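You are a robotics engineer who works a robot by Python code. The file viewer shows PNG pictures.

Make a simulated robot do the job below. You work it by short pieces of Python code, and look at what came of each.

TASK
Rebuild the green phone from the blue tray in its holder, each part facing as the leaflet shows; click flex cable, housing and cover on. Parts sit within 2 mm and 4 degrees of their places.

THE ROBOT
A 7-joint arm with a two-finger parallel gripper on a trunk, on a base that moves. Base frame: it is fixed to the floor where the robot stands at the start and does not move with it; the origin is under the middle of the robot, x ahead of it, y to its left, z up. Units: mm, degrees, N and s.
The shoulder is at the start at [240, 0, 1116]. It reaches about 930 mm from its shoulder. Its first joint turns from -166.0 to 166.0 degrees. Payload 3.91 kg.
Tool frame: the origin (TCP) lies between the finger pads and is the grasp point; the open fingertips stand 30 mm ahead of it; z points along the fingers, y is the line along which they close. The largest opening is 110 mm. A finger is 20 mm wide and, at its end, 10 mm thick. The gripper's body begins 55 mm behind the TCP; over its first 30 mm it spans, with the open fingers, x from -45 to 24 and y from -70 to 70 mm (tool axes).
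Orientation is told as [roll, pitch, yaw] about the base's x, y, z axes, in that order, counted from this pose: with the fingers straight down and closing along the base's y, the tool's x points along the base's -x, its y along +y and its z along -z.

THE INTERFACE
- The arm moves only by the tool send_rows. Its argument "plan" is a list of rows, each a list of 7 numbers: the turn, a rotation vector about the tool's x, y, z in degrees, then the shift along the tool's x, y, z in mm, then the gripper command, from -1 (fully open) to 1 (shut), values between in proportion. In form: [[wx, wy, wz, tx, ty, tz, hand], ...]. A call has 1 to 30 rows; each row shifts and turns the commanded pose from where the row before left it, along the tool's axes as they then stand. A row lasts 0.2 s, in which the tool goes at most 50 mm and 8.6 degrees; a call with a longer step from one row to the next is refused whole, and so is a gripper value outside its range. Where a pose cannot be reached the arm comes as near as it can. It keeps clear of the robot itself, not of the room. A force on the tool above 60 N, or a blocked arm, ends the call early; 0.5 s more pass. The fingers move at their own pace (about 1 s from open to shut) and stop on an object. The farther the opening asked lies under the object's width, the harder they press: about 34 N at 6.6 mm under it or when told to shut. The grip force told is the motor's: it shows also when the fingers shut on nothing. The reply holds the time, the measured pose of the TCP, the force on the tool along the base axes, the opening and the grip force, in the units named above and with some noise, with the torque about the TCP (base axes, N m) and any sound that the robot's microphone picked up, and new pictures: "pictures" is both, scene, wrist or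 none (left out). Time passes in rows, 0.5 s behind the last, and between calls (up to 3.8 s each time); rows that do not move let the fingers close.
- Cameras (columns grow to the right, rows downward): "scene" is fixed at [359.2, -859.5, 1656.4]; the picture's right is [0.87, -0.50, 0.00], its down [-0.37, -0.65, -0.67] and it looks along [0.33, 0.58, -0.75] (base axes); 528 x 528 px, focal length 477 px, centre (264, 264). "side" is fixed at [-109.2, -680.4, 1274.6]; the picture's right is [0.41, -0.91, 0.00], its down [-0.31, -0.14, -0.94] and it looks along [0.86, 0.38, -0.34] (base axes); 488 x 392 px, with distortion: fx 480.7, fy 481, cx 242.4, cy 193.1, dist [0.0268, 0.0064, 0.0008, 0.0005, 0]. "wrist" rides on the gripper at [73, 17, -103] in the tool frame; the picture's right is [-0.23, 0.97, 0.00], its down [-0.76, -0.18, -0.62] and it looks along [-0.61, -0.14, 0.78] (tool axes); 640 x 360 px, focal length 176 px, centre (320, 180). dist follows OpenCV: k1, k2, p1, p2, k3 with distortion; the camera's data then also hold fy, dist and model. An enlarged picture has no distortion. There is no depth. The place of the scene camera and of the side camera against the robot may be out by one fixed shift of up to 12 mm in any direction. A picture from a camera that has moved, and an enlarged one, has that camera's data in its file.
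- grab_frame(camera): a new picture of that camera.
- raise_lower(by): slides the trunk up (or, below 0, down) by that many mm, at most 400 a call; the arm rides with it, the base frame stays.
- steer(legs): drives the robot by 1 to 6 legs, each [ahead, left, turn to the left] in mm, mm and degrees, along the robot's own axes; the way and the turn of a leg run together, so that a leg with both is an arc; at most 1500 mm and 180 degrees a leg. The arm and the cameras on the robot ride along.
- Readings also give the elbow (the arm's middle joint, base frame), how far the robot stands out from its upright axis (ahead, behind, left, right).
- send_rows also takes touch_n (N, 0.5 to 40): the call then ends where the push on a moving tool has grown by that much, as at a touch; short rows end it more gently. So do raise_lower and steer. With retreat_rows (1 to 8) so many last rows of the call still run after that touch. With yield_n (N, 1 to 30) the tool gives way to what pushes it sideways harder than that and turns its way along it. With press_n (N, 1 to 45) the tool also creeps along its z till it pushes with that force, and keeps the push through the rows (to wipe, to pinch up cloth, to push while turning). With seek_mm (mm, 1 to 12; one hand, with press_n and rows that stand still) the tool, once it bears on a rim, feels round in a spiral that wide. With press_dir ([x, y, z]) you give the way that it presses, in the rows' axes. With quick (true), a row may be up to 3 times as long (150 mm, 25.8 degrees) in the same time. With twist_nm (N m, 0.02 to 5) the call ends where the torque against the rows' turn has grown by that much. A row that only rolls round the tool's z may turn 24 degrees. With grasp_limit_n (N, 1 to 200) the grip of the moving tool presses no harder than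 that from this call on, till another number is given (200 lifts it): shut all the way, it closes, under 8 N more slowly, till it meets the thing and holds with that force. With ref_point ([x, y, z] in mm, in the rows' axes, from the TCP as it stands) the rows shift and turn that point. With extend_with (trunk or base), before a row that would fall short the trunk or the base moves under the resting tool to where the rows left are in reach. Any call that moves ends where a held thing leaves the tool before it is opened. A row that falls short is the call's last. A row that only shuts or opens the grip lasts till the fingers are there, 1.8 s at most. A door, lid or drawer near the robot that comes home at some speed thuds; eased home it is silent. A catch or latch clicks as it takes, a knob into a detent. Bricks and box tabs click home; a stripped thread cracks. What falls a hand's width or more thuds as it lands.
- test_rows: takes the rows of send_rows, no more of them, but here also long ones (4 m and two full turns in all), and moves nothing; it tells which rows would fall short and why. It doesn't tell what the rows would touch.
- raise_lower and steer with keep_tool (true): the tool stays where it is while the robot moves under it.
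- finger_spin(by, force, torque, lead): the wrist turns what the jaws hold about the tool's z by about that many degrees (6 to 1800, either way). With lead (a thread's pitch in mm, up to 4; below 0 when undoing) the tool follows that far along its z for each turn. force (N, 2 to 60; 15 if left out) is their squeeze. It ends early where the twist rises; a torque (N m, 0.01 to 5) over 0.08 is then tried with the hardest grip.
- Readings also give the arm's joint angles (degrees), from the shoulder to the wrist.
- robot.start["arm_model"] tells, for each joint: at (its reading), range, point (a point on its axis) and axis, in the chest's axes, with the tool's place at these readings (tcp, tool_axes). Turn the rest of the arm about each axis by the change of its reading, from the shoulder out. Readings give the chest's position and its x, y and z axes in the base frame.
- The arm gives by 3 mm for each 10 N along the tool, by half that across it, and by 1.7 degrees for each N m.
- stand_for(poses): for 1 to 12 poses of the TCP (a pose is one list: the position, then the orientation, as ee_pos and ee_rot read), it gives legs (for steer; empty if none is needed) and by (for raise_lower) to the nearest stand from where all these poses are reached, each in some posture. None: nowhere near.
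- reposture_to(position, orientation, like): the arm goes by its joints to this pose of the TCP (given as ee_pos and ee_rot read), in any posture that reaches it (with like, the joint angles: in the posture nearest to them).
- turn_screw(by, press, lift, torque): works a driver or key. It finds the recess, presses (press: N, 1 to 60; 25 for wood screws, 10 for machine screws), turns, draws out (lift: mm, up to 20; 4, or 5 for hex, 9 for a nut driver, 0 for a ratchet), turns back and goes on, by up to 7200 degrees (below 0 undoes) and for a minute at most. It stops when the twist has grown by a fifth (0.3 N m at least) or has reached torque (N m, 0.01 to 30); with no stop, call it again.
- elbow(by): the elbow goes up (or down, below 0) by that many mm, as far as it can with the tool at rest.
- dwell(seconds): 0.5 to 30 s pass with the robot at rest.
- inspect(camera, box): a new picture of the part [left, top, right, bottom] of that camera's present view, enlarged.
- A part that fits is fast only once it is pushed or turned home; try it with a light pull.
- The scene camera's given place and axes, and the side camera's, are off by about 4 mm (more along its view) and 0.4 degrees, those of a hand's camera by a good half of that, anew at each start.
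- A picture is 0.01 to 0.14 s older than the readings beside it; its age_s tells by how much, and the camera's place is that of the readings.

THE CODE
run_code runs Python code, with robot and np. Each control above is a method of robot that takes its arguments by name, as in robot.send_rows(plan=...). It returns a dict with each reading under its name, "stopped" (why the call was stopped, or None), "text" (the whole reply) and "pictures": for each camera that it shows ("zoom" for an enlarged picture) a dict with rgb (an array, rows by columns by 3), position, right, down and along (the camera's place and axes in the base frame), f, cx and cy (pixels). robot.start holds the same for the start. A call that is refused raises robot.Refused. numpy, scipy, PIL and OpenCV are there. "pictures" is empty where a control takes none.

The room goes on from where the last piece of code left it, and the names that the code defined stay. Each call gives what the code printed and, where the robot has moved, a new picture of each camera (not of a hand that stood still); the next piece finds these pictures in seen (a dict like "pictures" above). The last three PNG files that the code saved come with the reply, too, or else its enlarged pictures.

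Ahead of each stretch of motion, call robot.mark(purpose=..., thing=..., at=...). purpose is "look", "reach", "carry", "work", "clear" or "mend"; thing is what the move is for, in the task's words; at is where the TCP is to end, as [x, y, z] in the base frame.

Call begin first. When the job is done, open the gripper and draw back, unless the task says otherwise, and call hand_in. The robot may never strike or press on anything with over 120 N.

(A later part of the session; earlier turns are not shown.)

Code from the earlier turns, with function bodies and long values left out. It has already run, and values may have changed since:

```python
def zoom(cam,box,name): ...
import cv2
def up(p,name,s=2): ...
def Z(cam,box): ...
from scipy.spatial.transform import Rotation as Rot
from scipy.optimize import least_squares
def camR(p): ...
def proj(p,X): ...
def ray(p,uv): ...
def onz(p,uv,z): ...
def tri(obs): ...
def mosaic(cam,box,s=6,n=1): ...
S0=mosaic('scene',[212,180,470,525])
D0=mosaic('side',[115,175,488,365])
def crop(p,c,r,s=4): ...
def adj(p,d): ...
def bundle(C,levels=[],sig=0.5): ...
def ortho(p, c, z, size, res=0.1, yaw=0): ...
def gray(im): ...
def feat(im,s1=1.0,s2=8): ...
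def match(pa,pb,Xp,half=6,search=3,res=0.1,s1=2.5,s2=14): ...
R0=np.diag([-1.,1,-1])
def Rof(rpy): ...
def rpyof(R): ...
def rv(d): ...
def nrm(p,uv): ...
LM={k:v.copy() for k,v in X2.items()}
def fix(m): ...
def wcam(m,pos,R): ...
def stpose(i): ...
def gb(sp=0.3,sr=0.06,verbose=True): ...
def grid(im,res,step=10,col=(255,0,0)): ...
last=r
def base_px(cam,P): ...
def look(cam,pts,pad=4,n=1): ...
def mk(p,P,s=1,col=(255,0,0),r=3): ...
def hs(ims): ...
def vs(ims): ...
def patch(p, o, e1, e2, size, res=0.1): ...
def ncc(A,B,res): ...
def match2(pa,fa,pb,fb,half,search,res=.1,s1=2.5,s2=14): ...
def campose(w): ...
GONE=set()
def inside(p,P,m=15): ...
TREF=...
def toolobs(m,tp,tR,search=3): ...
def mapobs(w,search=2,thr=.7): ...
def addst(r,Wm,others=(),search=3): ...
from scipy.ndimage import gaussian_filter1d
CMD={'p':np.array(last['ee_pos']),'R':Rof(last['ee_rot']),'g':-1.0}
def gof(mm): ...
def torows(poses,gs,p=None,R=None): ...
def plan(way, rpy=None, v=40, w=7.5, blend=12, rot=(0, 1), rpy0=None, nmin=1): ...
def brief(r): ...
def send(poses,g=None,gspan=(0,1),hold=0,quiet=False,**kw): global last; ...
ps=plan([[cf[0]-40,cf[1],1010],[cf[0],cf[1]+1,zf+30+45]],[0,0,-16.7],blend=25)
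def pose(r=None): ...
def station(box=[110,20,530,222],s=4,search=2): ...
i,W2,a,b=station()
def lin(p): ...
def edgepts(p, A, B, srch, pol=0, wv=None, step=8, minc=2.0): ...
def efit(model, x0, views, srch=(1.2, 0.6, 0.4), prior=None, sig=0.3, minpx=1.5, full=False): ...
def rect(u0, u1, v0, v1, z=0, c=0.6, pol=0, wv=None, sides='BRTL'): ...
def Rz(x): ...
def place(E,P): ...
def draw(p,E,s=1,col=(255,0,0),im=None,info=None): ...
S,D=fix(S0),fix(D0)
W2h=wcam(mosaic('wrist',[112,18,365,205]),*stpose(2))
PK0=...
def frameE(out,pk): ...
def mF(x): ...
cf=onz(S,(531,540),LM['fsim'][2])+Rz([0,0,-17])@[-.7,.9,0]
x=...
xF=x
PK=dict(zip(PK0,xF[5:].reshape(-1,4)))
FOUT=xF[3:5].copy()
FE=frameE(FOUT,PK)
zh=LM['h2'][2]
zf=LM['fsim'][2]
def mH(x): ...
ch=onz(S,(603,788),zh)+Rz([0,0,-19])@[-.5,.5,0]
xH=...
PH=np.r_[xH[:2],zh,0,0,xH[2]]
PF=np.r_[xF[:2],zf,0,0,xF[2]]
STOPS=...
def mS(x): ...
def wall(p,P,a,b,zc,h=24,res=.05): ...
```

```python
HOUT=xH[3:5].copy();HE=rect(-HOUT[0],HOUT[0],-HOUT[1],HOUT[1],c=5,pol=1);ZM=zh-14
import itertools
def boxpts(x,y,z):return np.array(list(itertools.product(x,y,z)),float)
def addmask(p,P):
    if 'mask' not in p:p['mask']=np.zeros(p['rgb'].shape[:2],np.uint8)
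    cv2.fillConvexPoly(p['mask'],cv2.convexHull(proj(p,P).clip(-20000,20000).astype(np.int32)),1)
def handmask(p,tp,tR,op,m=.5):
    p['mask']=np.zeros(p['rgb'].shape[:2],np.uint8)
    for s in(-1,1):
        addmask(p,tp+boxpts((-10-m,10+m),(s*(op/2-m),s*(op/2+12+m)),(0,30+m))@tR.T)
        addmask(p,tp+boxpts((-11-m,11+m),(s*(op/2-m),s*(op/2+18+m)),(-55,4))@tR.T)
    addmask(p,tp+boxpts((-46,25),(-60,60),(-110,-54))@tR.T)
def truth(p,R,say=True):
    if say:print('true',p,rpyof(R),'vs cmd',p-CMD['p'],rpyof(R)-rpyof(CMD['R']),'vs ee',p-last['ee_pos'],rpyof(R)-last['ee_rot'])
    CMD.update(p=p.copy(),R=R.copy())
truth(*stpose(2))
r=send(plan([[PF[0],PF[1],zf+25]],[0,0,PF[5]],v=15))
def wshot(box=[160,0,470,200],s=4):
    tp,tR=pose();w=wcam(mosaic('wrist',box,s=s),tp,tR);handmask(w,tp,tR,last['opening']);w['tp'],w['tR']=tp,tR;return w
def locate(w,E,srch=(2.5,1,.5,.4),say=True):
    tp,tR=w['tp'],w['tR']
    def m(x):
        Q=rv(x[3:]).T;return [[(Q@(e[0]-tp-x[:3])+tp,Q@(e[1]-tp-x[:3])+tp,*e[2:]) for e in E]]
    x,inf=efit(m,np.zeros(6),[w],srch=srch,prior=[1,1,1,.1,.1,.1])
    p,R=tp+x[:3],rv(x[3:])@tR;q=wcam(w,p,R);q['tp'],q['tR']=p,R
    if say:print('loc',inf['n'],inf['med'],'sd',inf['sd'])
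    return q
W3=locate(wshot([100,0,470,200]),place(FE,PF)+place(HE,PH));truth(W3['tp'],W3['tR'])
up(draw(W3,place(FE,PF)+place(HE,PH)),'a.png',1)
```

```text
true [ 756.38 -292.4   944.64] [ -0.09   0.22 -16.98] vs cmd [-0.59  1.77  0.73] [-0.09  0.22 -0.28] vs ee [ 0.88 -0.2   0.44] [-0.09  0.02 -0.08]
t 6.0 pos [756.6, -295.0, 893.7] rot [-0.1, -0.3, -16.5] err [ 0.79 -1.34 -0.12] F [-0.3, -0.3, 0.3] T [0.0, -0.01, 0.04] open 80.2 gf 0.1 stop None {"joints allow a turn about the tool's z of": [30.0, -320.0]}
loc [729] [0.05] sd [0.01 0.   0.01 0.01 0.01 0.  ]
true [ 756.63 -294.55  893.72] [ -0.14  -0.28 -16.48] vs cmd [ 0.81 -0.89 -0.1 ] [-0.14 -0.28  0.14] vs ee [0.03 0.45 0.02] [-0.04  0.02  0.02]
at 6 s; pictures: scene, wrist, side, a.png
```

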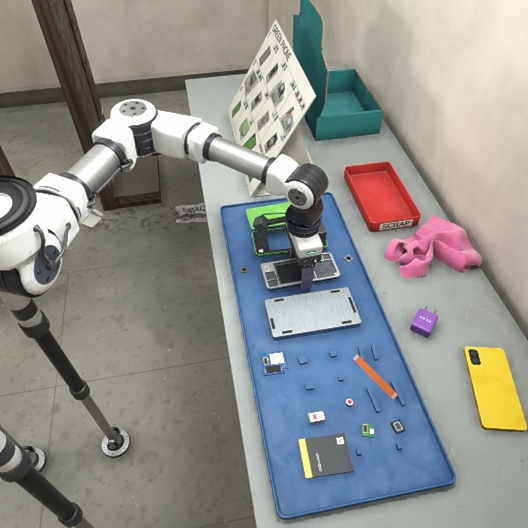

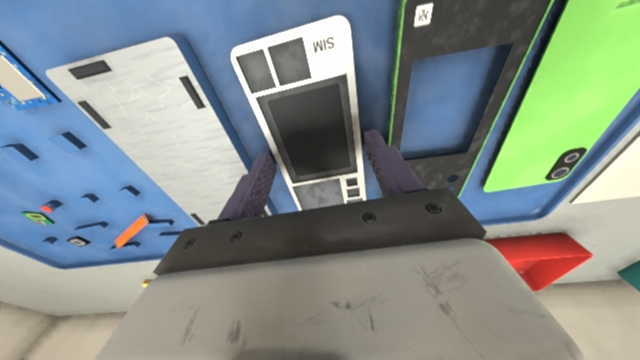

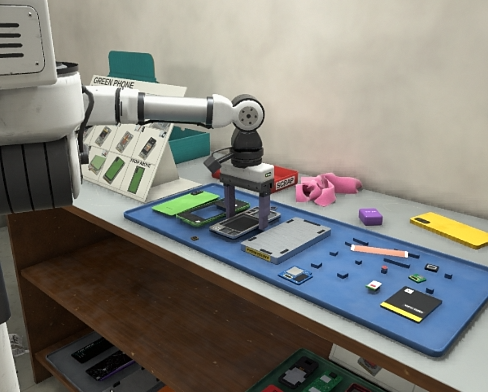

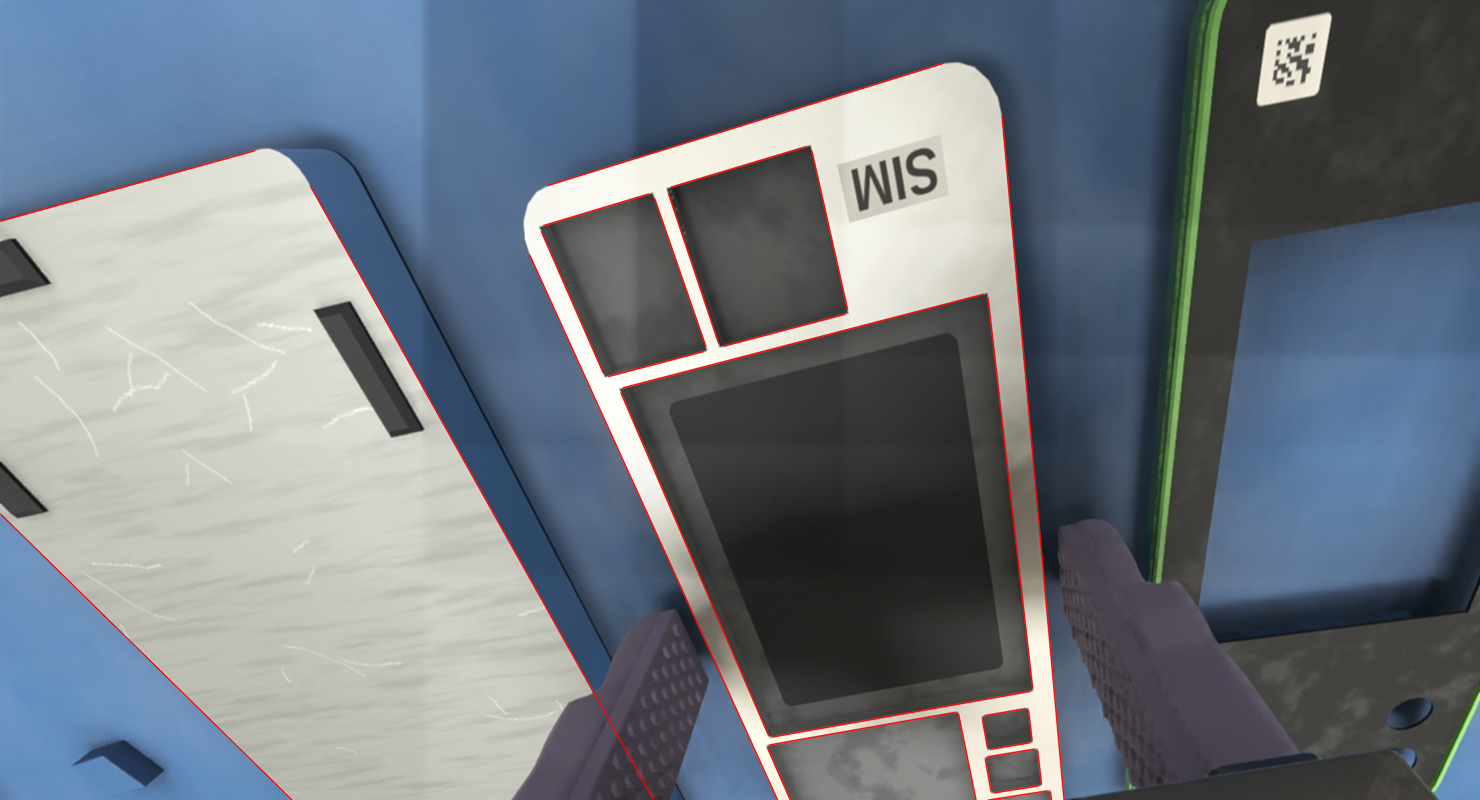

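```python
r=send([(np.array([PF[0],PF[1],zf+25]),Rof([0,0,PF[5]]))],1.0,hold=4,grasp_limit_n=18)
W4=wshot([100,0,470,200])
W4=locate(W4,place(HE,PH));truth(W4['tp'],W4['tR'])
def fitpose(E,P,views,free=(1,1,1,1,1,1),srch=(1.5,.7,.4),say=True):
    pr=np.where(np.array(free)>0,np.array(free)*3.,1e-4)
    x,inf=efit(lambda x:[place(E,x)]*len(views),P,views,srch=srch,prior=pr)
    if say:print('pose',x,inf['n'],inf['med'],'sd',inf['sd'])
    return x
def inhand(P,tp,tR): return tR.T@(P[:3]-tp),tR.T@Rz(P[3:])
P=fitpose(FE,PF,[W4]);h=inhand(P,W4['tp'],W4['tR']);print(h[0],Rot.from_matrix(R0@h[1]).as_euler('xyz',degrees=True))
tp,tR=pose();d=look('side',[tp+tR@[0,y,30] for y in(-45,45)]);up(d,'a.png',2)
up(mosaic('wrist',[255,110,385,180]),'b.png',2)
```

```text
t 7.0 pos [755.5, -293.7, 892.8] rot [0.1, 0.0, -16.4] err [-0.31 -0.04 -1.02] F [0.3, -0.3, 0.3] T [0.0, -0.01, 0.0] open 71.7 gf 17.6 stop None {'mean force': [0.12, -0.12, 0.02], "joints allow a turn about the tool's z of": [30.0, -310.0]}
loc [148] [0.03] sd [0.1  0.12 0.4  0.09 0.04 0.02]
true [ 756.18 -293.45  893.67] [  0.02   0.23 -16.55] vs cmd [ 0.37  0.21 -0.15] [0.02 0.23 0.07] vs ee [0.68 0.25 0.87] [-0.08  0.23 -0.15]
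pose [ 756.24 -293.24  868.9    -0.05    0.04  -16.66] [536] [0.05] sd [0.   0.01 0.01 0.03 0.01 0.01]
[-0.1   0.21 24.77] [-0.07 -0.19 -0.11]
at 7 s; pictures: scene, wrist, side, a.png, b.png
```

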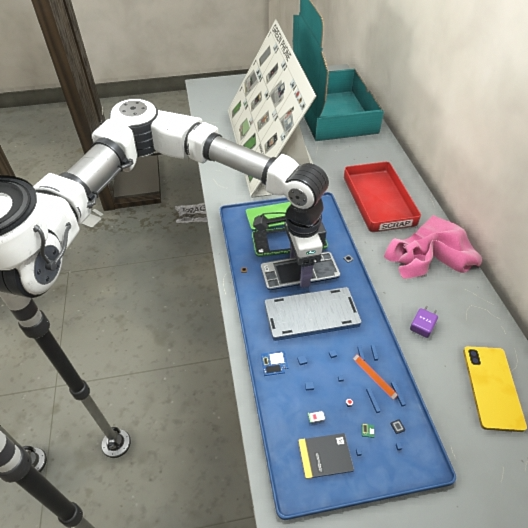

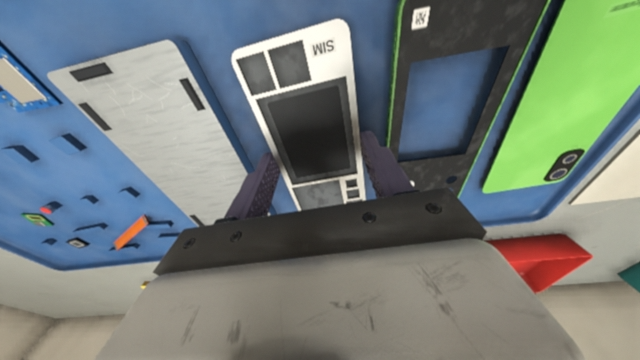

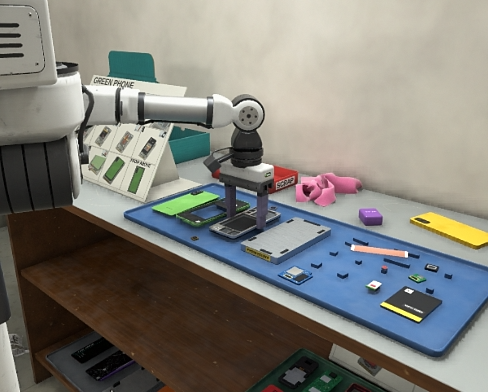

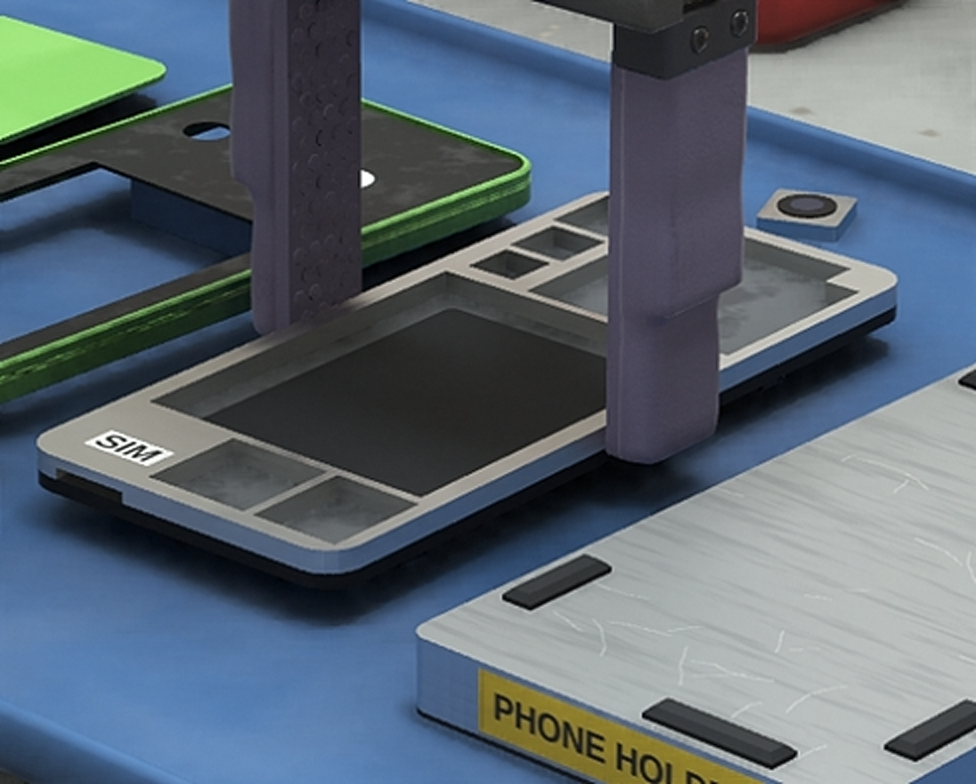

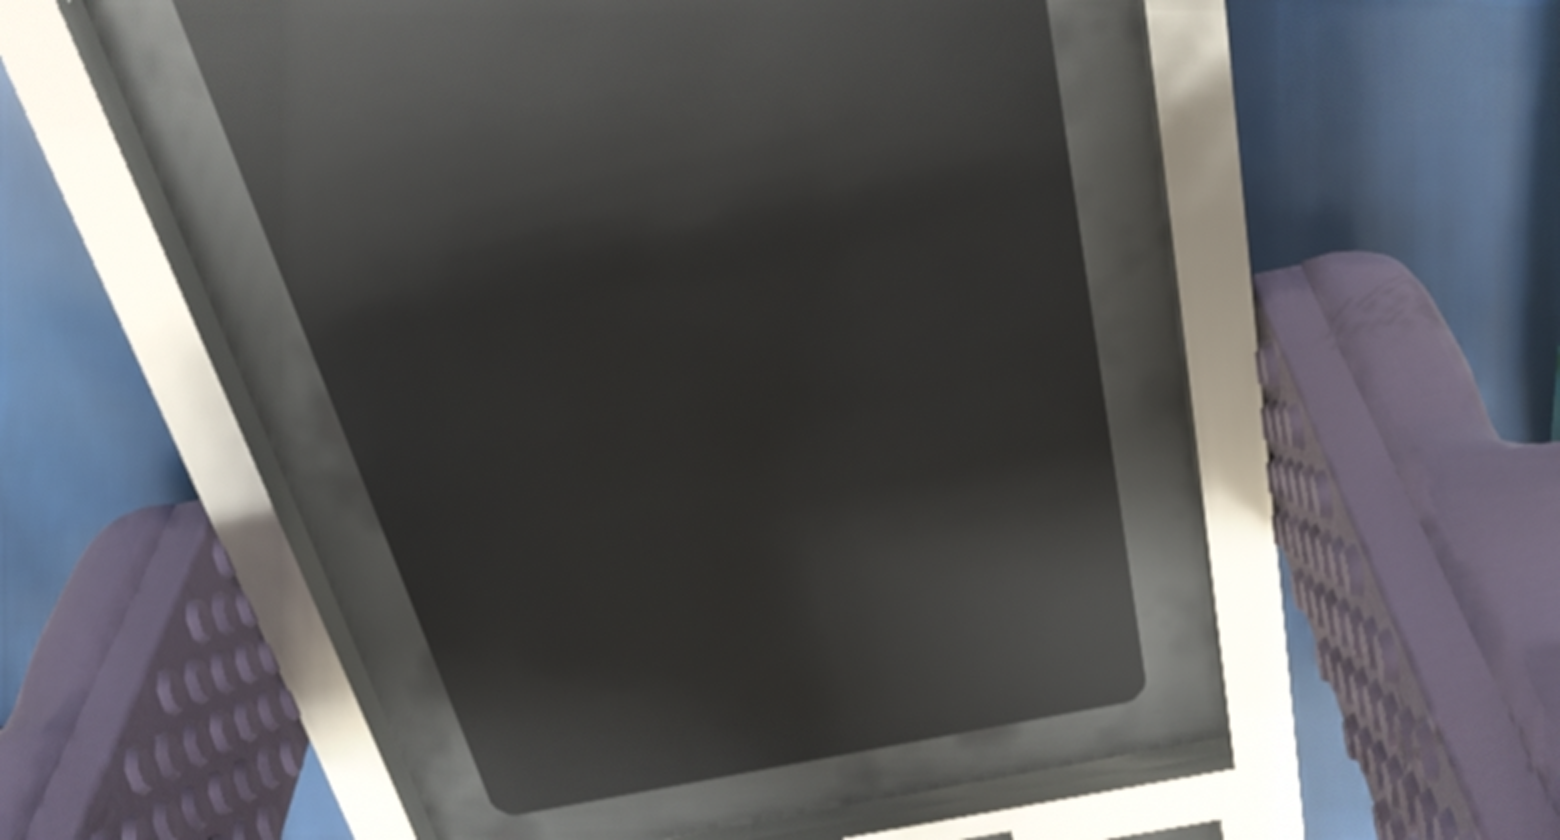

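```python
def toolfor(h,P):
    R=Rz(P[3:])@h[1].T;return P[:3]-R@h[0],R
PFt=PH+[0,0,7,0,0,0]
p,R=toolfor(h,PFt);print(p,rpyof(R))
robot.mark(purpose='carry',thing='phone frame into the holder',at=p.round(1).tolist())
up_=np.array([0,0,1.])
r=send(plan([CMD['p']+24*up_,p+19*up_,p+4*up_],rpyof(R),v=22,blend=7,rot=(.15,.8)))
W5=wshot([160,0,470,200])
P=fitpose(FE,np.r_[W5['tp']+W5['tR']@h[0],Rot.from_matrix(W5['tR']@h[1]).as_euler('xyz',degrees=True)],[W5]);h=inhand(P,W5['tp'],W5['tR']);print(h[0],Rot.from_matrix(R0@h[1]).as_euler('xyz',degrees=True))
cs=PH[:3]+boxpts((-90,90),(-46,46),(0,10))@Rz(PH[3:]).T
s5=look('scene',cs,2);d5=look('side',cs,2)
for m in(s5,d5):handmask(m,*pose(),72,2)
Pa=fitpose(FE,P,[s5,d5],srch=(2,1,.5))
Pb=fitpose(FE,PF,[S,D]);print(Pb-PF)
Pc=fitpose(HE,PH,[S,D]);print(Pc-PH)
print('frame minus target',Pa-PFt)
up(draw(W5,place(HE,PH)),'a.png',1);up(hs([draw(s5,place(FE,Pa),1.5),draw(d5,place(FE,Pa),1.5)]),'b.png',1)
```

```text
[ 718.01 -399.54  900.61] [  0.07   0.19 -18.56]
t 9.5 pos [718.0, -399.7, 903.5] rot [0.4, 0.1, -18.1] err [-0.01 -0.16 -1.11] F [1.1, -0.1, -0.6] T [0.01, 0.0, 0.03] open 71.7 gf 16.9 stop None {"joints allow a turn about the tool's z of": [40.0, -300.0]}
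pose [ 718.18 -399.36  878.72    0.34   -0.09  -18.22] [534] [0.07] sd [0.   0.01 0.01 0.03 0.01 0.01]
[-0.11  0.2  24.78] [-0.06 -0.19 -0.11]
pose [ 718.74 -398.7   879.54    0.05    0.02  -18.31] [206, 208] [0.11, 0.13] sd [0.02 0.02 0.02 0.02 0.01 0.02]
pose [ 755.81 -293.61  868.74   -0.     -0.02  -16.56] [347, 289] [0.07, 0.06] sd [0.02 0.01 0.01 0.01 0.01 0.01]
[-0.    0.06 -0.08 -0.   -0.02  0.06]
pose [ 718.18 -399.2   868.69   -0.06    0.05  -18.56] [172, 128] [0.08, 0.19] sd [0.02 0.02 0.02 0.02 0.01 0.02]
[ 0.07  0.12 -0.15 -0.06  0.05  0.11]
frame minus target [0.63 0.62 3.7  0.05 0.02 0.37]
at 9 s; pictures: scene, wrist, side, a.png, b.png
```

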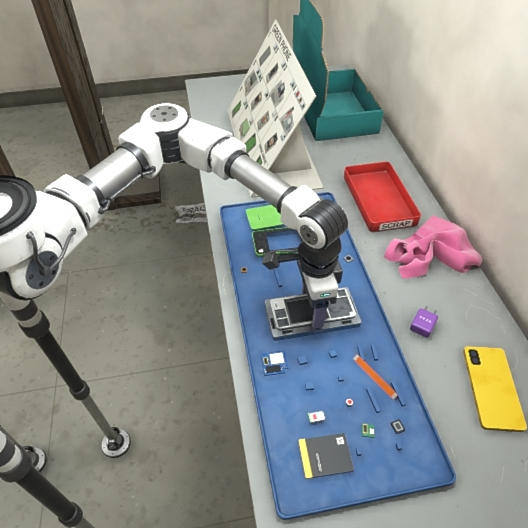

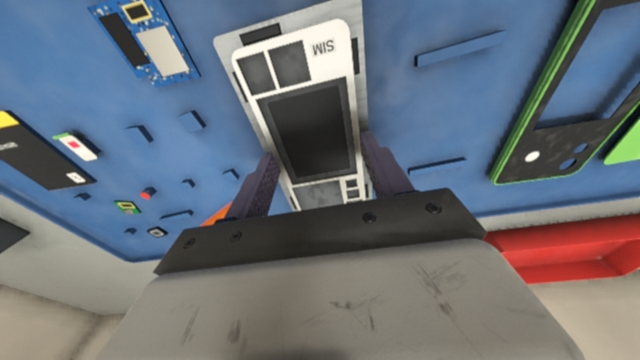

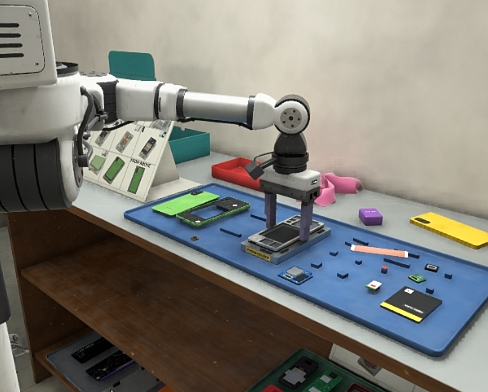

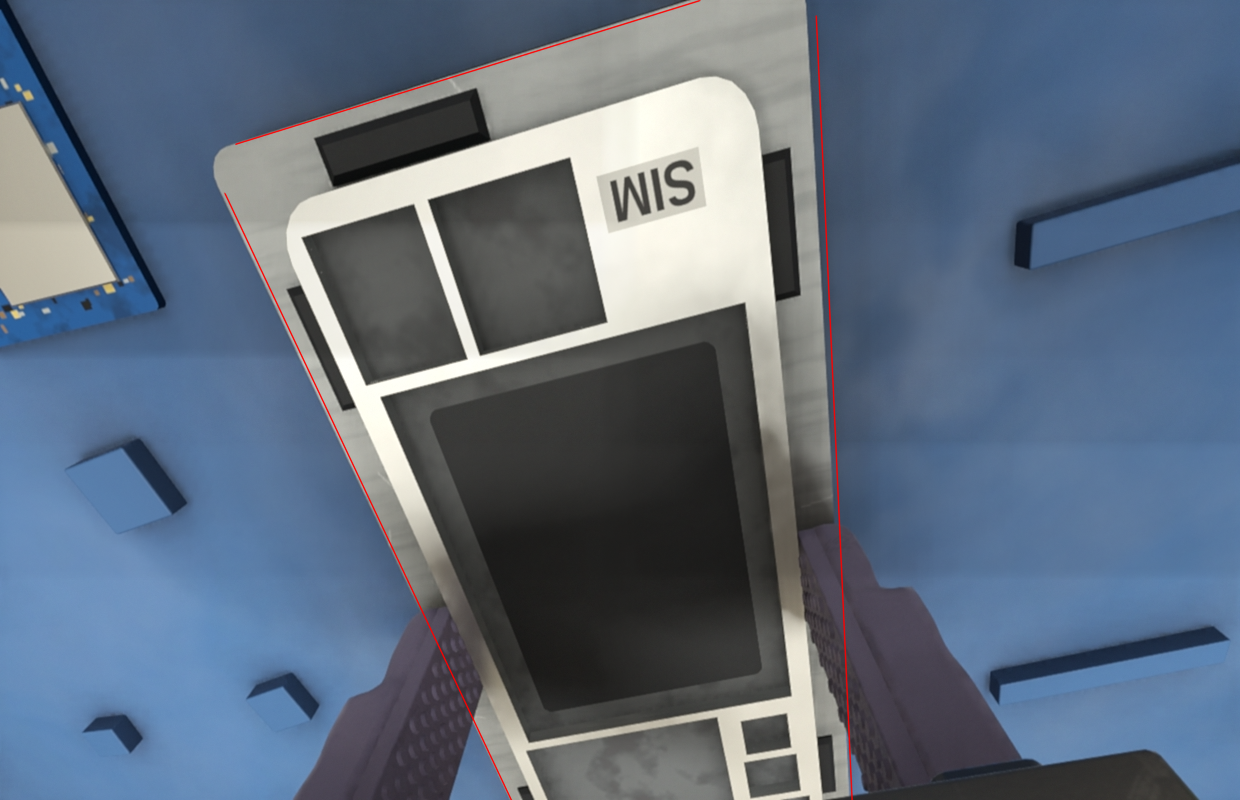

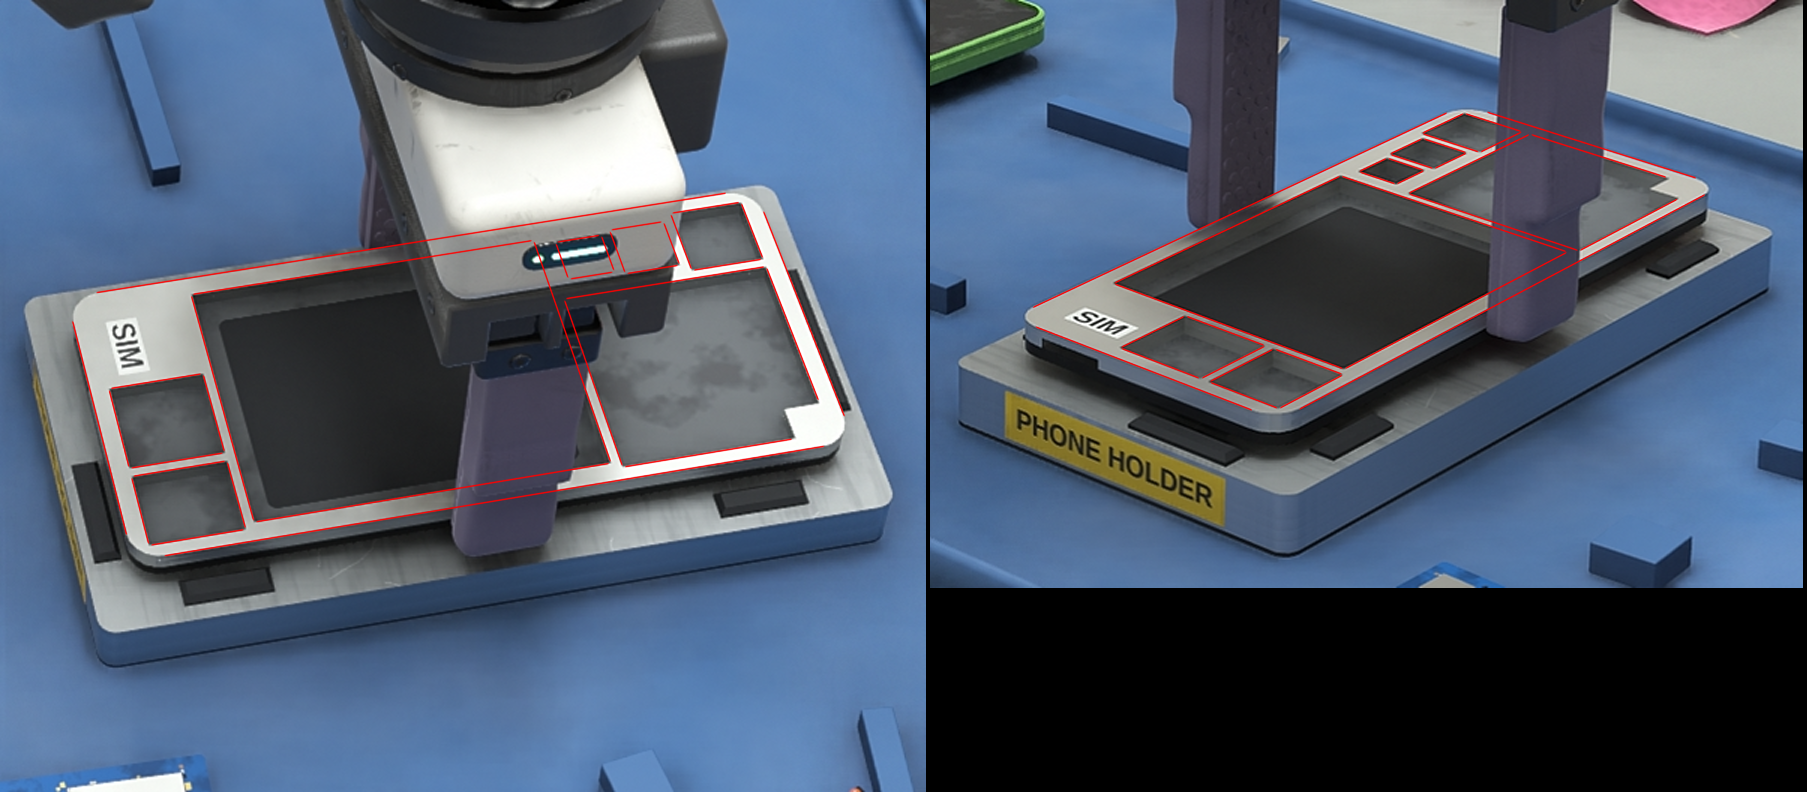

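```python
truth(*toolfor(h,Pa))
PFt=np.r_[Pc[:2],Pc[2]+7,0,0,Pc[5]]
p,R=toolfor(h,PFt)
r=send([(p+k*up_,R) for k in(2.8,1.8,1.0,.3,-.4)],hold=2,touch_n=5)
def both(cs,op=None,pad=2,m=2):
    v=[look('scene',cs,pad),look('side',cs,pad)]
    for q in v:handmask(q,*pose(),last['opening'] if op is None else op,m)
    return v
v=both(cs)
Pa=fitpose(FE,PFt,v,srch=(1.5,.8,.5));print(Pa-PFt);truth(*toolfor(h,Pa))
up(hs([v[0]['rgb'],v[1]['rgb']]),'b.png',1.5)
```

```text
true [ 718.65 -398.93  904.32] [  0.11   0.21 -18.19] vs cmd [ 0.64  0.61 -0.29] [0.04 0.02 0.37] vs ee [0.65 0.77 0.82] [-0.29  0.11 -0.09]
t 11.0 pos [717.6, -399.0, 899.1] rot [0.2, -0.1, -18.7] err [-0.48  0.4  -0.97] F [0.1, 0.4, 1.7] T [-0.03, -0.03, 0.0] open 71.7 gf 16.8 stop None {'mean force': [-0.36, 0.19, 2.18], "joints allow a turn about the tool's z of": [40.0, -300.0]}
pose [ 718.39 -399.5   876.14    0.07   -0.11  -18.79] [215, 206] [0.1, 0.11] sd [0.02 0.02 0.02 0.02 0.01 0.01]
[ 0.21 -0.3   0.44  0.07 -0.11 -0.23]
true [ 718.24 -399.72  900.91] [  0.12   0.08 -18.68] vs cmd [ 0.15 -0.32  0.84] [ 0.07 -0.11 -0.23] vs ee [ 0.64 -0.72  1.81] [-0.08  0.18  0.02]
at 11 s; pictures: scene, wrist, side, b.png
```

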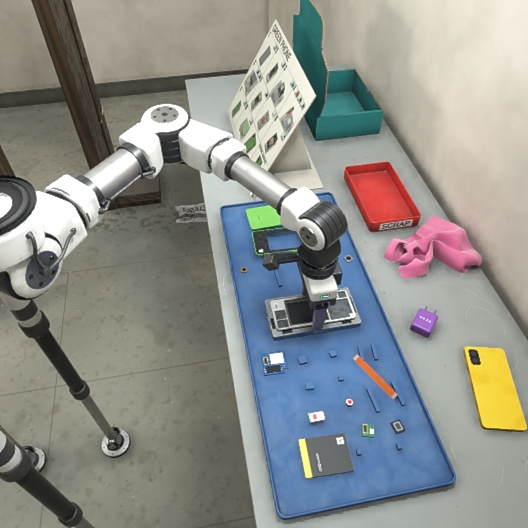

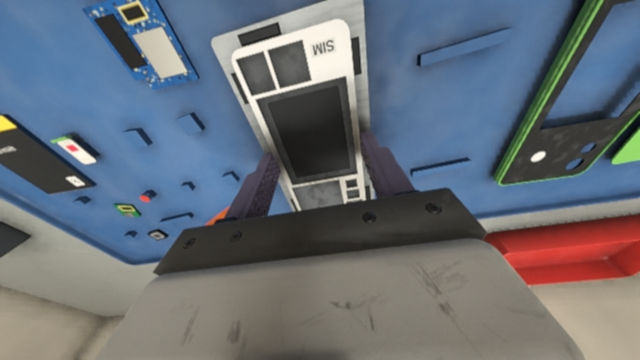

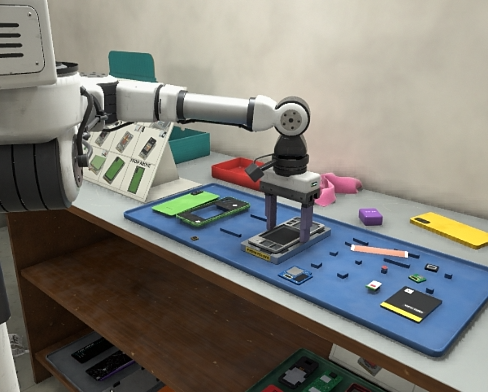

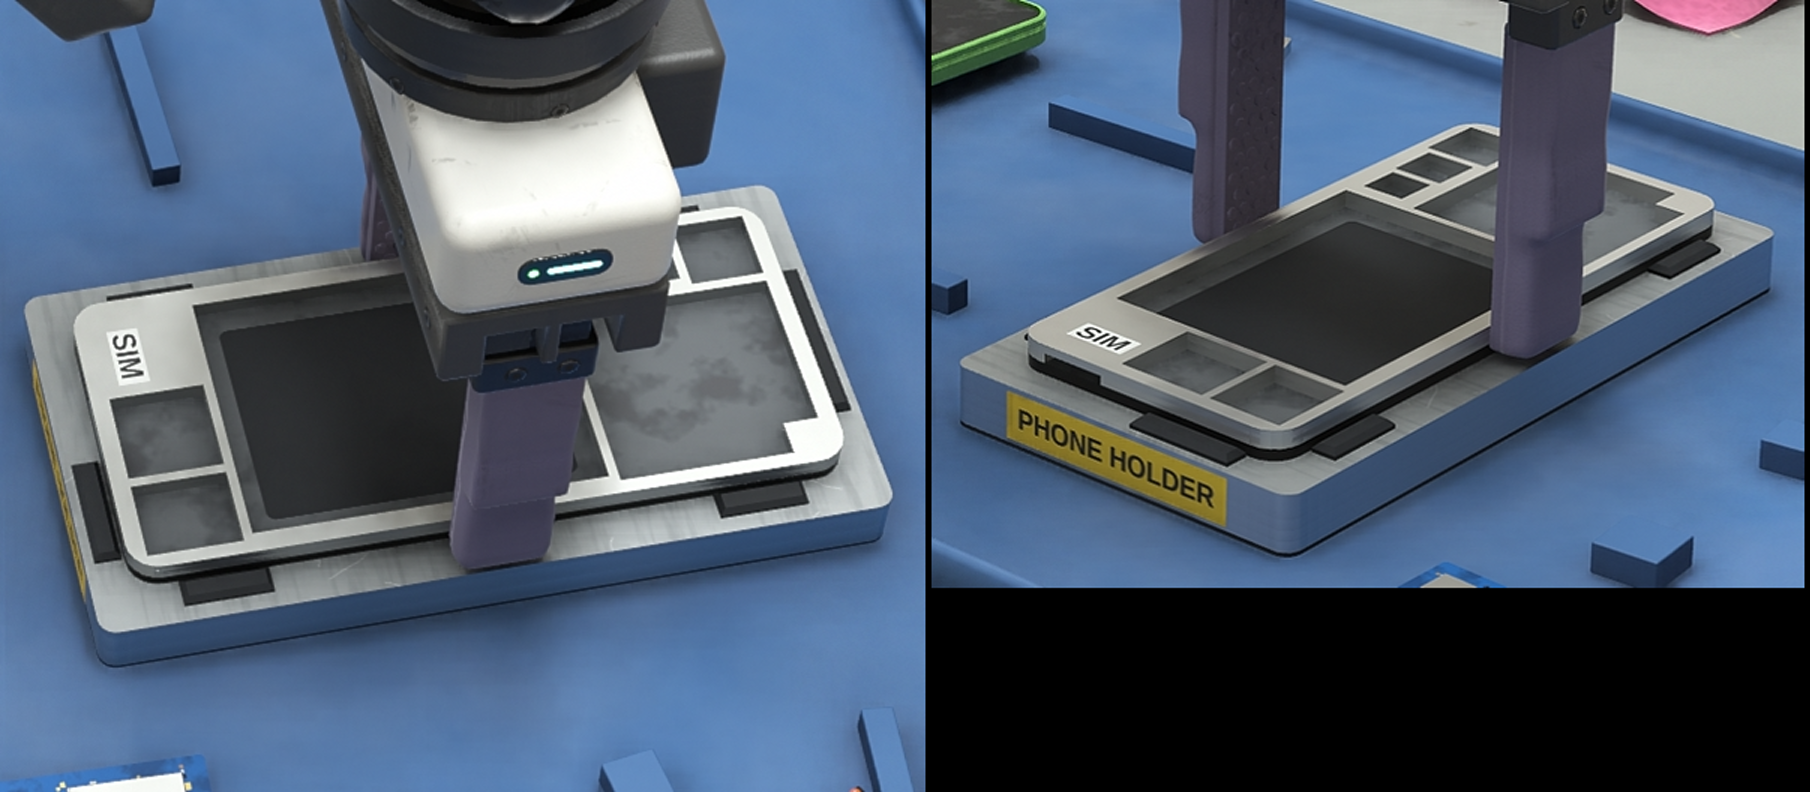

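```python
v=both(cs);Pa2=fitpose(FE,PFt,v,srch=(1.5,.8,.5));print(Pa2-Pa)
GONE|={'fsim','fpock','fpock2'}|{'h%d'%i for i in range(1,9)}
zb=LM['mcon'][2]-.2
cb=onz(S,(376,1098),zb)+Rz([0,0,-20])@[.3,.5,0];print(cb,ZM)
robot.mark(purpose='clear',thing='phone frame',at=(CMD['p']+15*up_).round(1).tolist())
p0=CMD['p'].copy()
r=send([(p0,CMD['R'])]*2,gof(80),gspan=(0,.01),quiet=True)
robot.mark(purpose='reach',thing='main board',at=[round(cb[0],1),round(cb[1],1),round(ZM+31.2,1)])
r=send(plan([p0+28*up_,[cb[0],cb[1],ZM+66],[cb[0],cb[1],ZM+30+8]],[0,0,-20.3],v=25,blend=8,rot=(.15,.8)),gof(54),gspan=(.3,.7),hold=1)
v=both(cs);PFh=fitpose(FE,PFt,v,srch=(1.5,.8,.5));print(PFh-PFt)
W6=wshot([200,60,520,215],6)
W6=locate(W6,place(FE,np.r_[PFh[:3],0,0,PFh[5]]));truth(W6['tp'],W6['tR'])
up(draw(W6,place(FE,PFh)),'a.png',1)
up(grid(ortho(W6,cb,zb,(60,60),.05,-20.3),.05,5),'b.png',1)
```

```text
pose [ 718.39 -399.5   876.14    0.07   -0.11  -18.79] [215, 206] [0.1, 0.11] sd [0.02 0.02 0.02 0.02 0.01 0.01]
[ 0. -0.  0.  0.  0.  0.]
[ 596.75 -458.45  857.46] 854.8400440455331
t 14.8 pos [594.0, -458.8, 889.8] rot [-0.1, -0.2, -20.1] err [-2.75 -0.35 -3.04] F [0.2, 0.1, 0.6] T [-0.03, -0.02, -0.04] open 53.7 gf 0.1 stop None {"joints allow a turn about the tool's z of": [60.0, -270.0]}
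pose [ 718.29 -399.46  875.99   -0.05   -0.01  -18.8 ] [240, 85] [0.08, 0.07] sd [0.04 0.04 0.05 0.02 0.03 0.02]
[ 0.11 -0.26  0.3  -0.05 -0.01 -0.23]
loc [284] [0.07] sd [0.06 0.02 0.08 0.02 0.03 0.02]
true [ 595.88 -459.05  891.54] [ -0.08  -0.21 -20.13] vs cmd [-0.87 -0.6  -1.3 ] [-0.08 -0.21  0.17] vs ee [ 1.88 -0.25  1.74] [ 0.02 -0.01 -0.03]
at 15 s; pictures: scene, wrist, side, a.png, b.png
```

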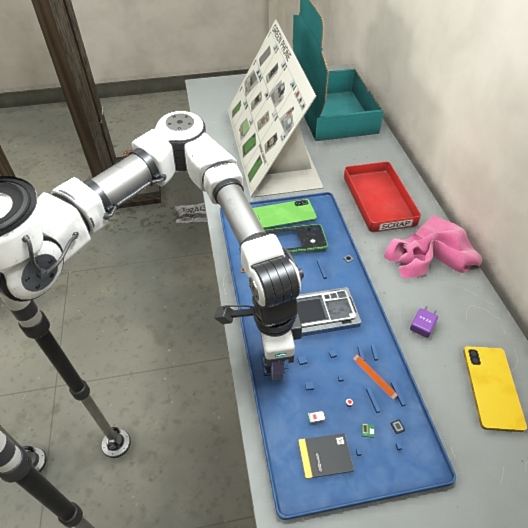

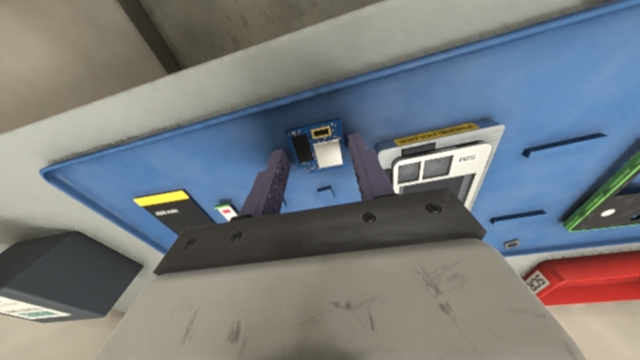

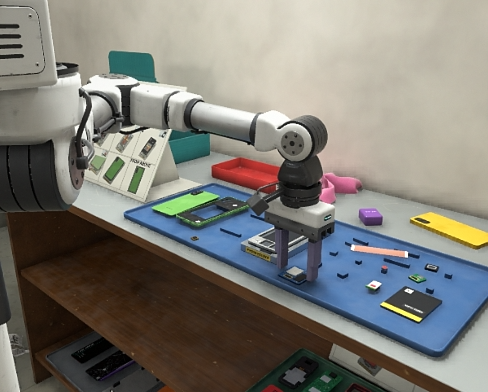

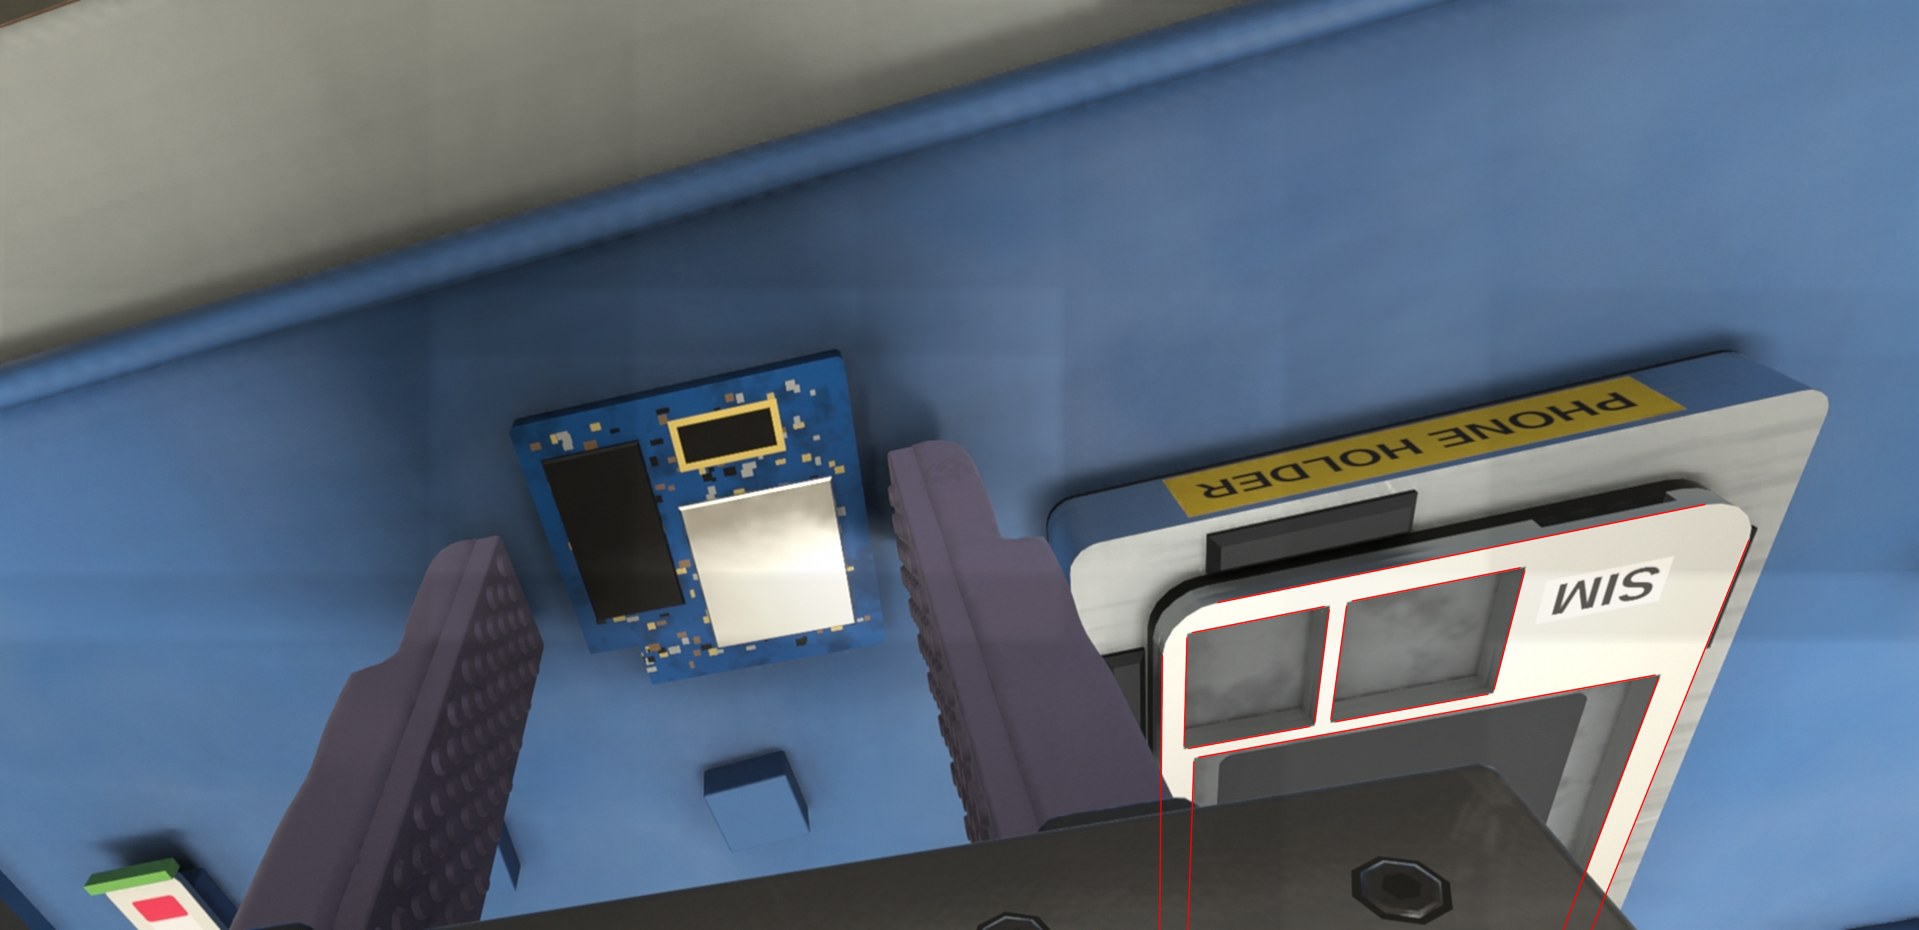

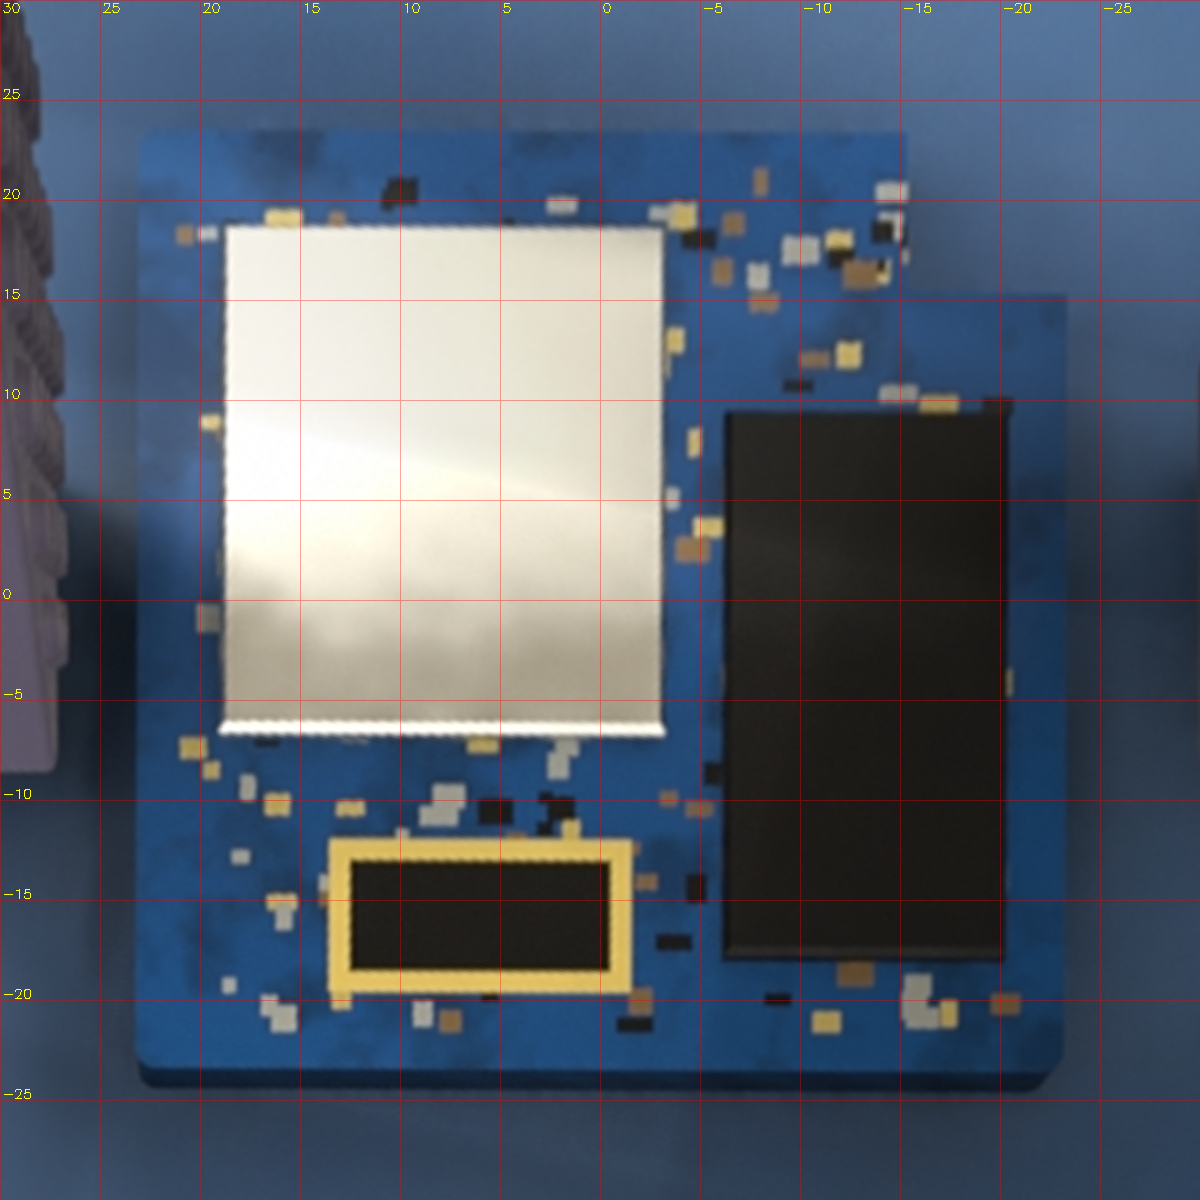

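```python
def mainE(x):
    a,b=x[0],x[1];e=rect(-a,a,-b,b,c=1.5);e[1][1][0]-=8.2;e[2][0][1]+=8.2
    return e+rect(*x[2:6],z=.15,pol=-1,c=.4)+rect(*x[6:10],z=.15,pol=1,c=.4)+rect(*x[10:14],z=.75,pol=1,sides='RTL')+rect(*x[14:18],z=.75,pol=-1,wv=(0,0,1),sides='RT')
x0=np.r_[cb[:2],-20.4,23.5,23.2,-18.5,-13,-.5,12.5,-19.6,-11.9,-1.6,13.6,-6,18.6,-3.1,18.7,-17.4,9.4,-20.3,-6.3]
x,inf=efit(lambda x:[place(mainE(x[3:]),np.r_[x[:2],zb,0,0,x[2]])],x0,[W6],srch=(.4,.3,.3),prior=[2]*21);print(x,inf['n'],inf['med'])
EM=mainE(x[3:]);PM=np.r_[x[:2],zb,0,0,x[2]];xM=x[3:]
r=send(plan([[PM[0],PM[1],ZM+30-.6]],[0,0,PM[5]],v=2.5),hold=3)
def flat(P):return np.r_[P[:3],0,0,P[5]]
W7=locate(wshot([255,60,520,215],6),place(FE,flat(PFh))+place(EM,PM));truth(W7['tp'],W7['tR']);print('tip over mat',W7['tp'][2]-30-ZM)
d=look('side',[PM[:3]]);up(d,'a.png',3)
```

```text
[ 596.68 -458.51  -20.55   23.47   23.23  -18.58  -13.1    -0.47   12.49  -19.69  -11.98   -1.56   13.59   -6.     18.13   -2.83   18.82  -17.4     9.04
  -20.08   -6.3 ] [269] [0.05]
t 16.2 pos [596.1, -459.5, 883.1] rot [0.0, 0.0, -20.8] err [-0.58 -0.99 -1.14] F [-0.3, -1.7, 1.5] T [0.0, 0.0, 0.02] open 53.7 gf 0.0 stop None {'mean force': [-0.35, -0.11, 1.98], "joints allow a turn about the tool's z of": [60.0, -280.0]}
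loc [433] [0.3] sd [0.02 0.02 0.05 0.02 0.04 0.01]
true [ 596.87 -457.72  884.59] [ -1.09   0.2  -21.52] vs cmd [0.19 0.79 0.35] [-1.09  0.2  -0.97] vs ee [0.77 1.78 1.49] [-1.09  0.2  -0.72]
tip over mat -0.2547505820443803
at 16 s; pictures: scene, wrist, side, a.png
```

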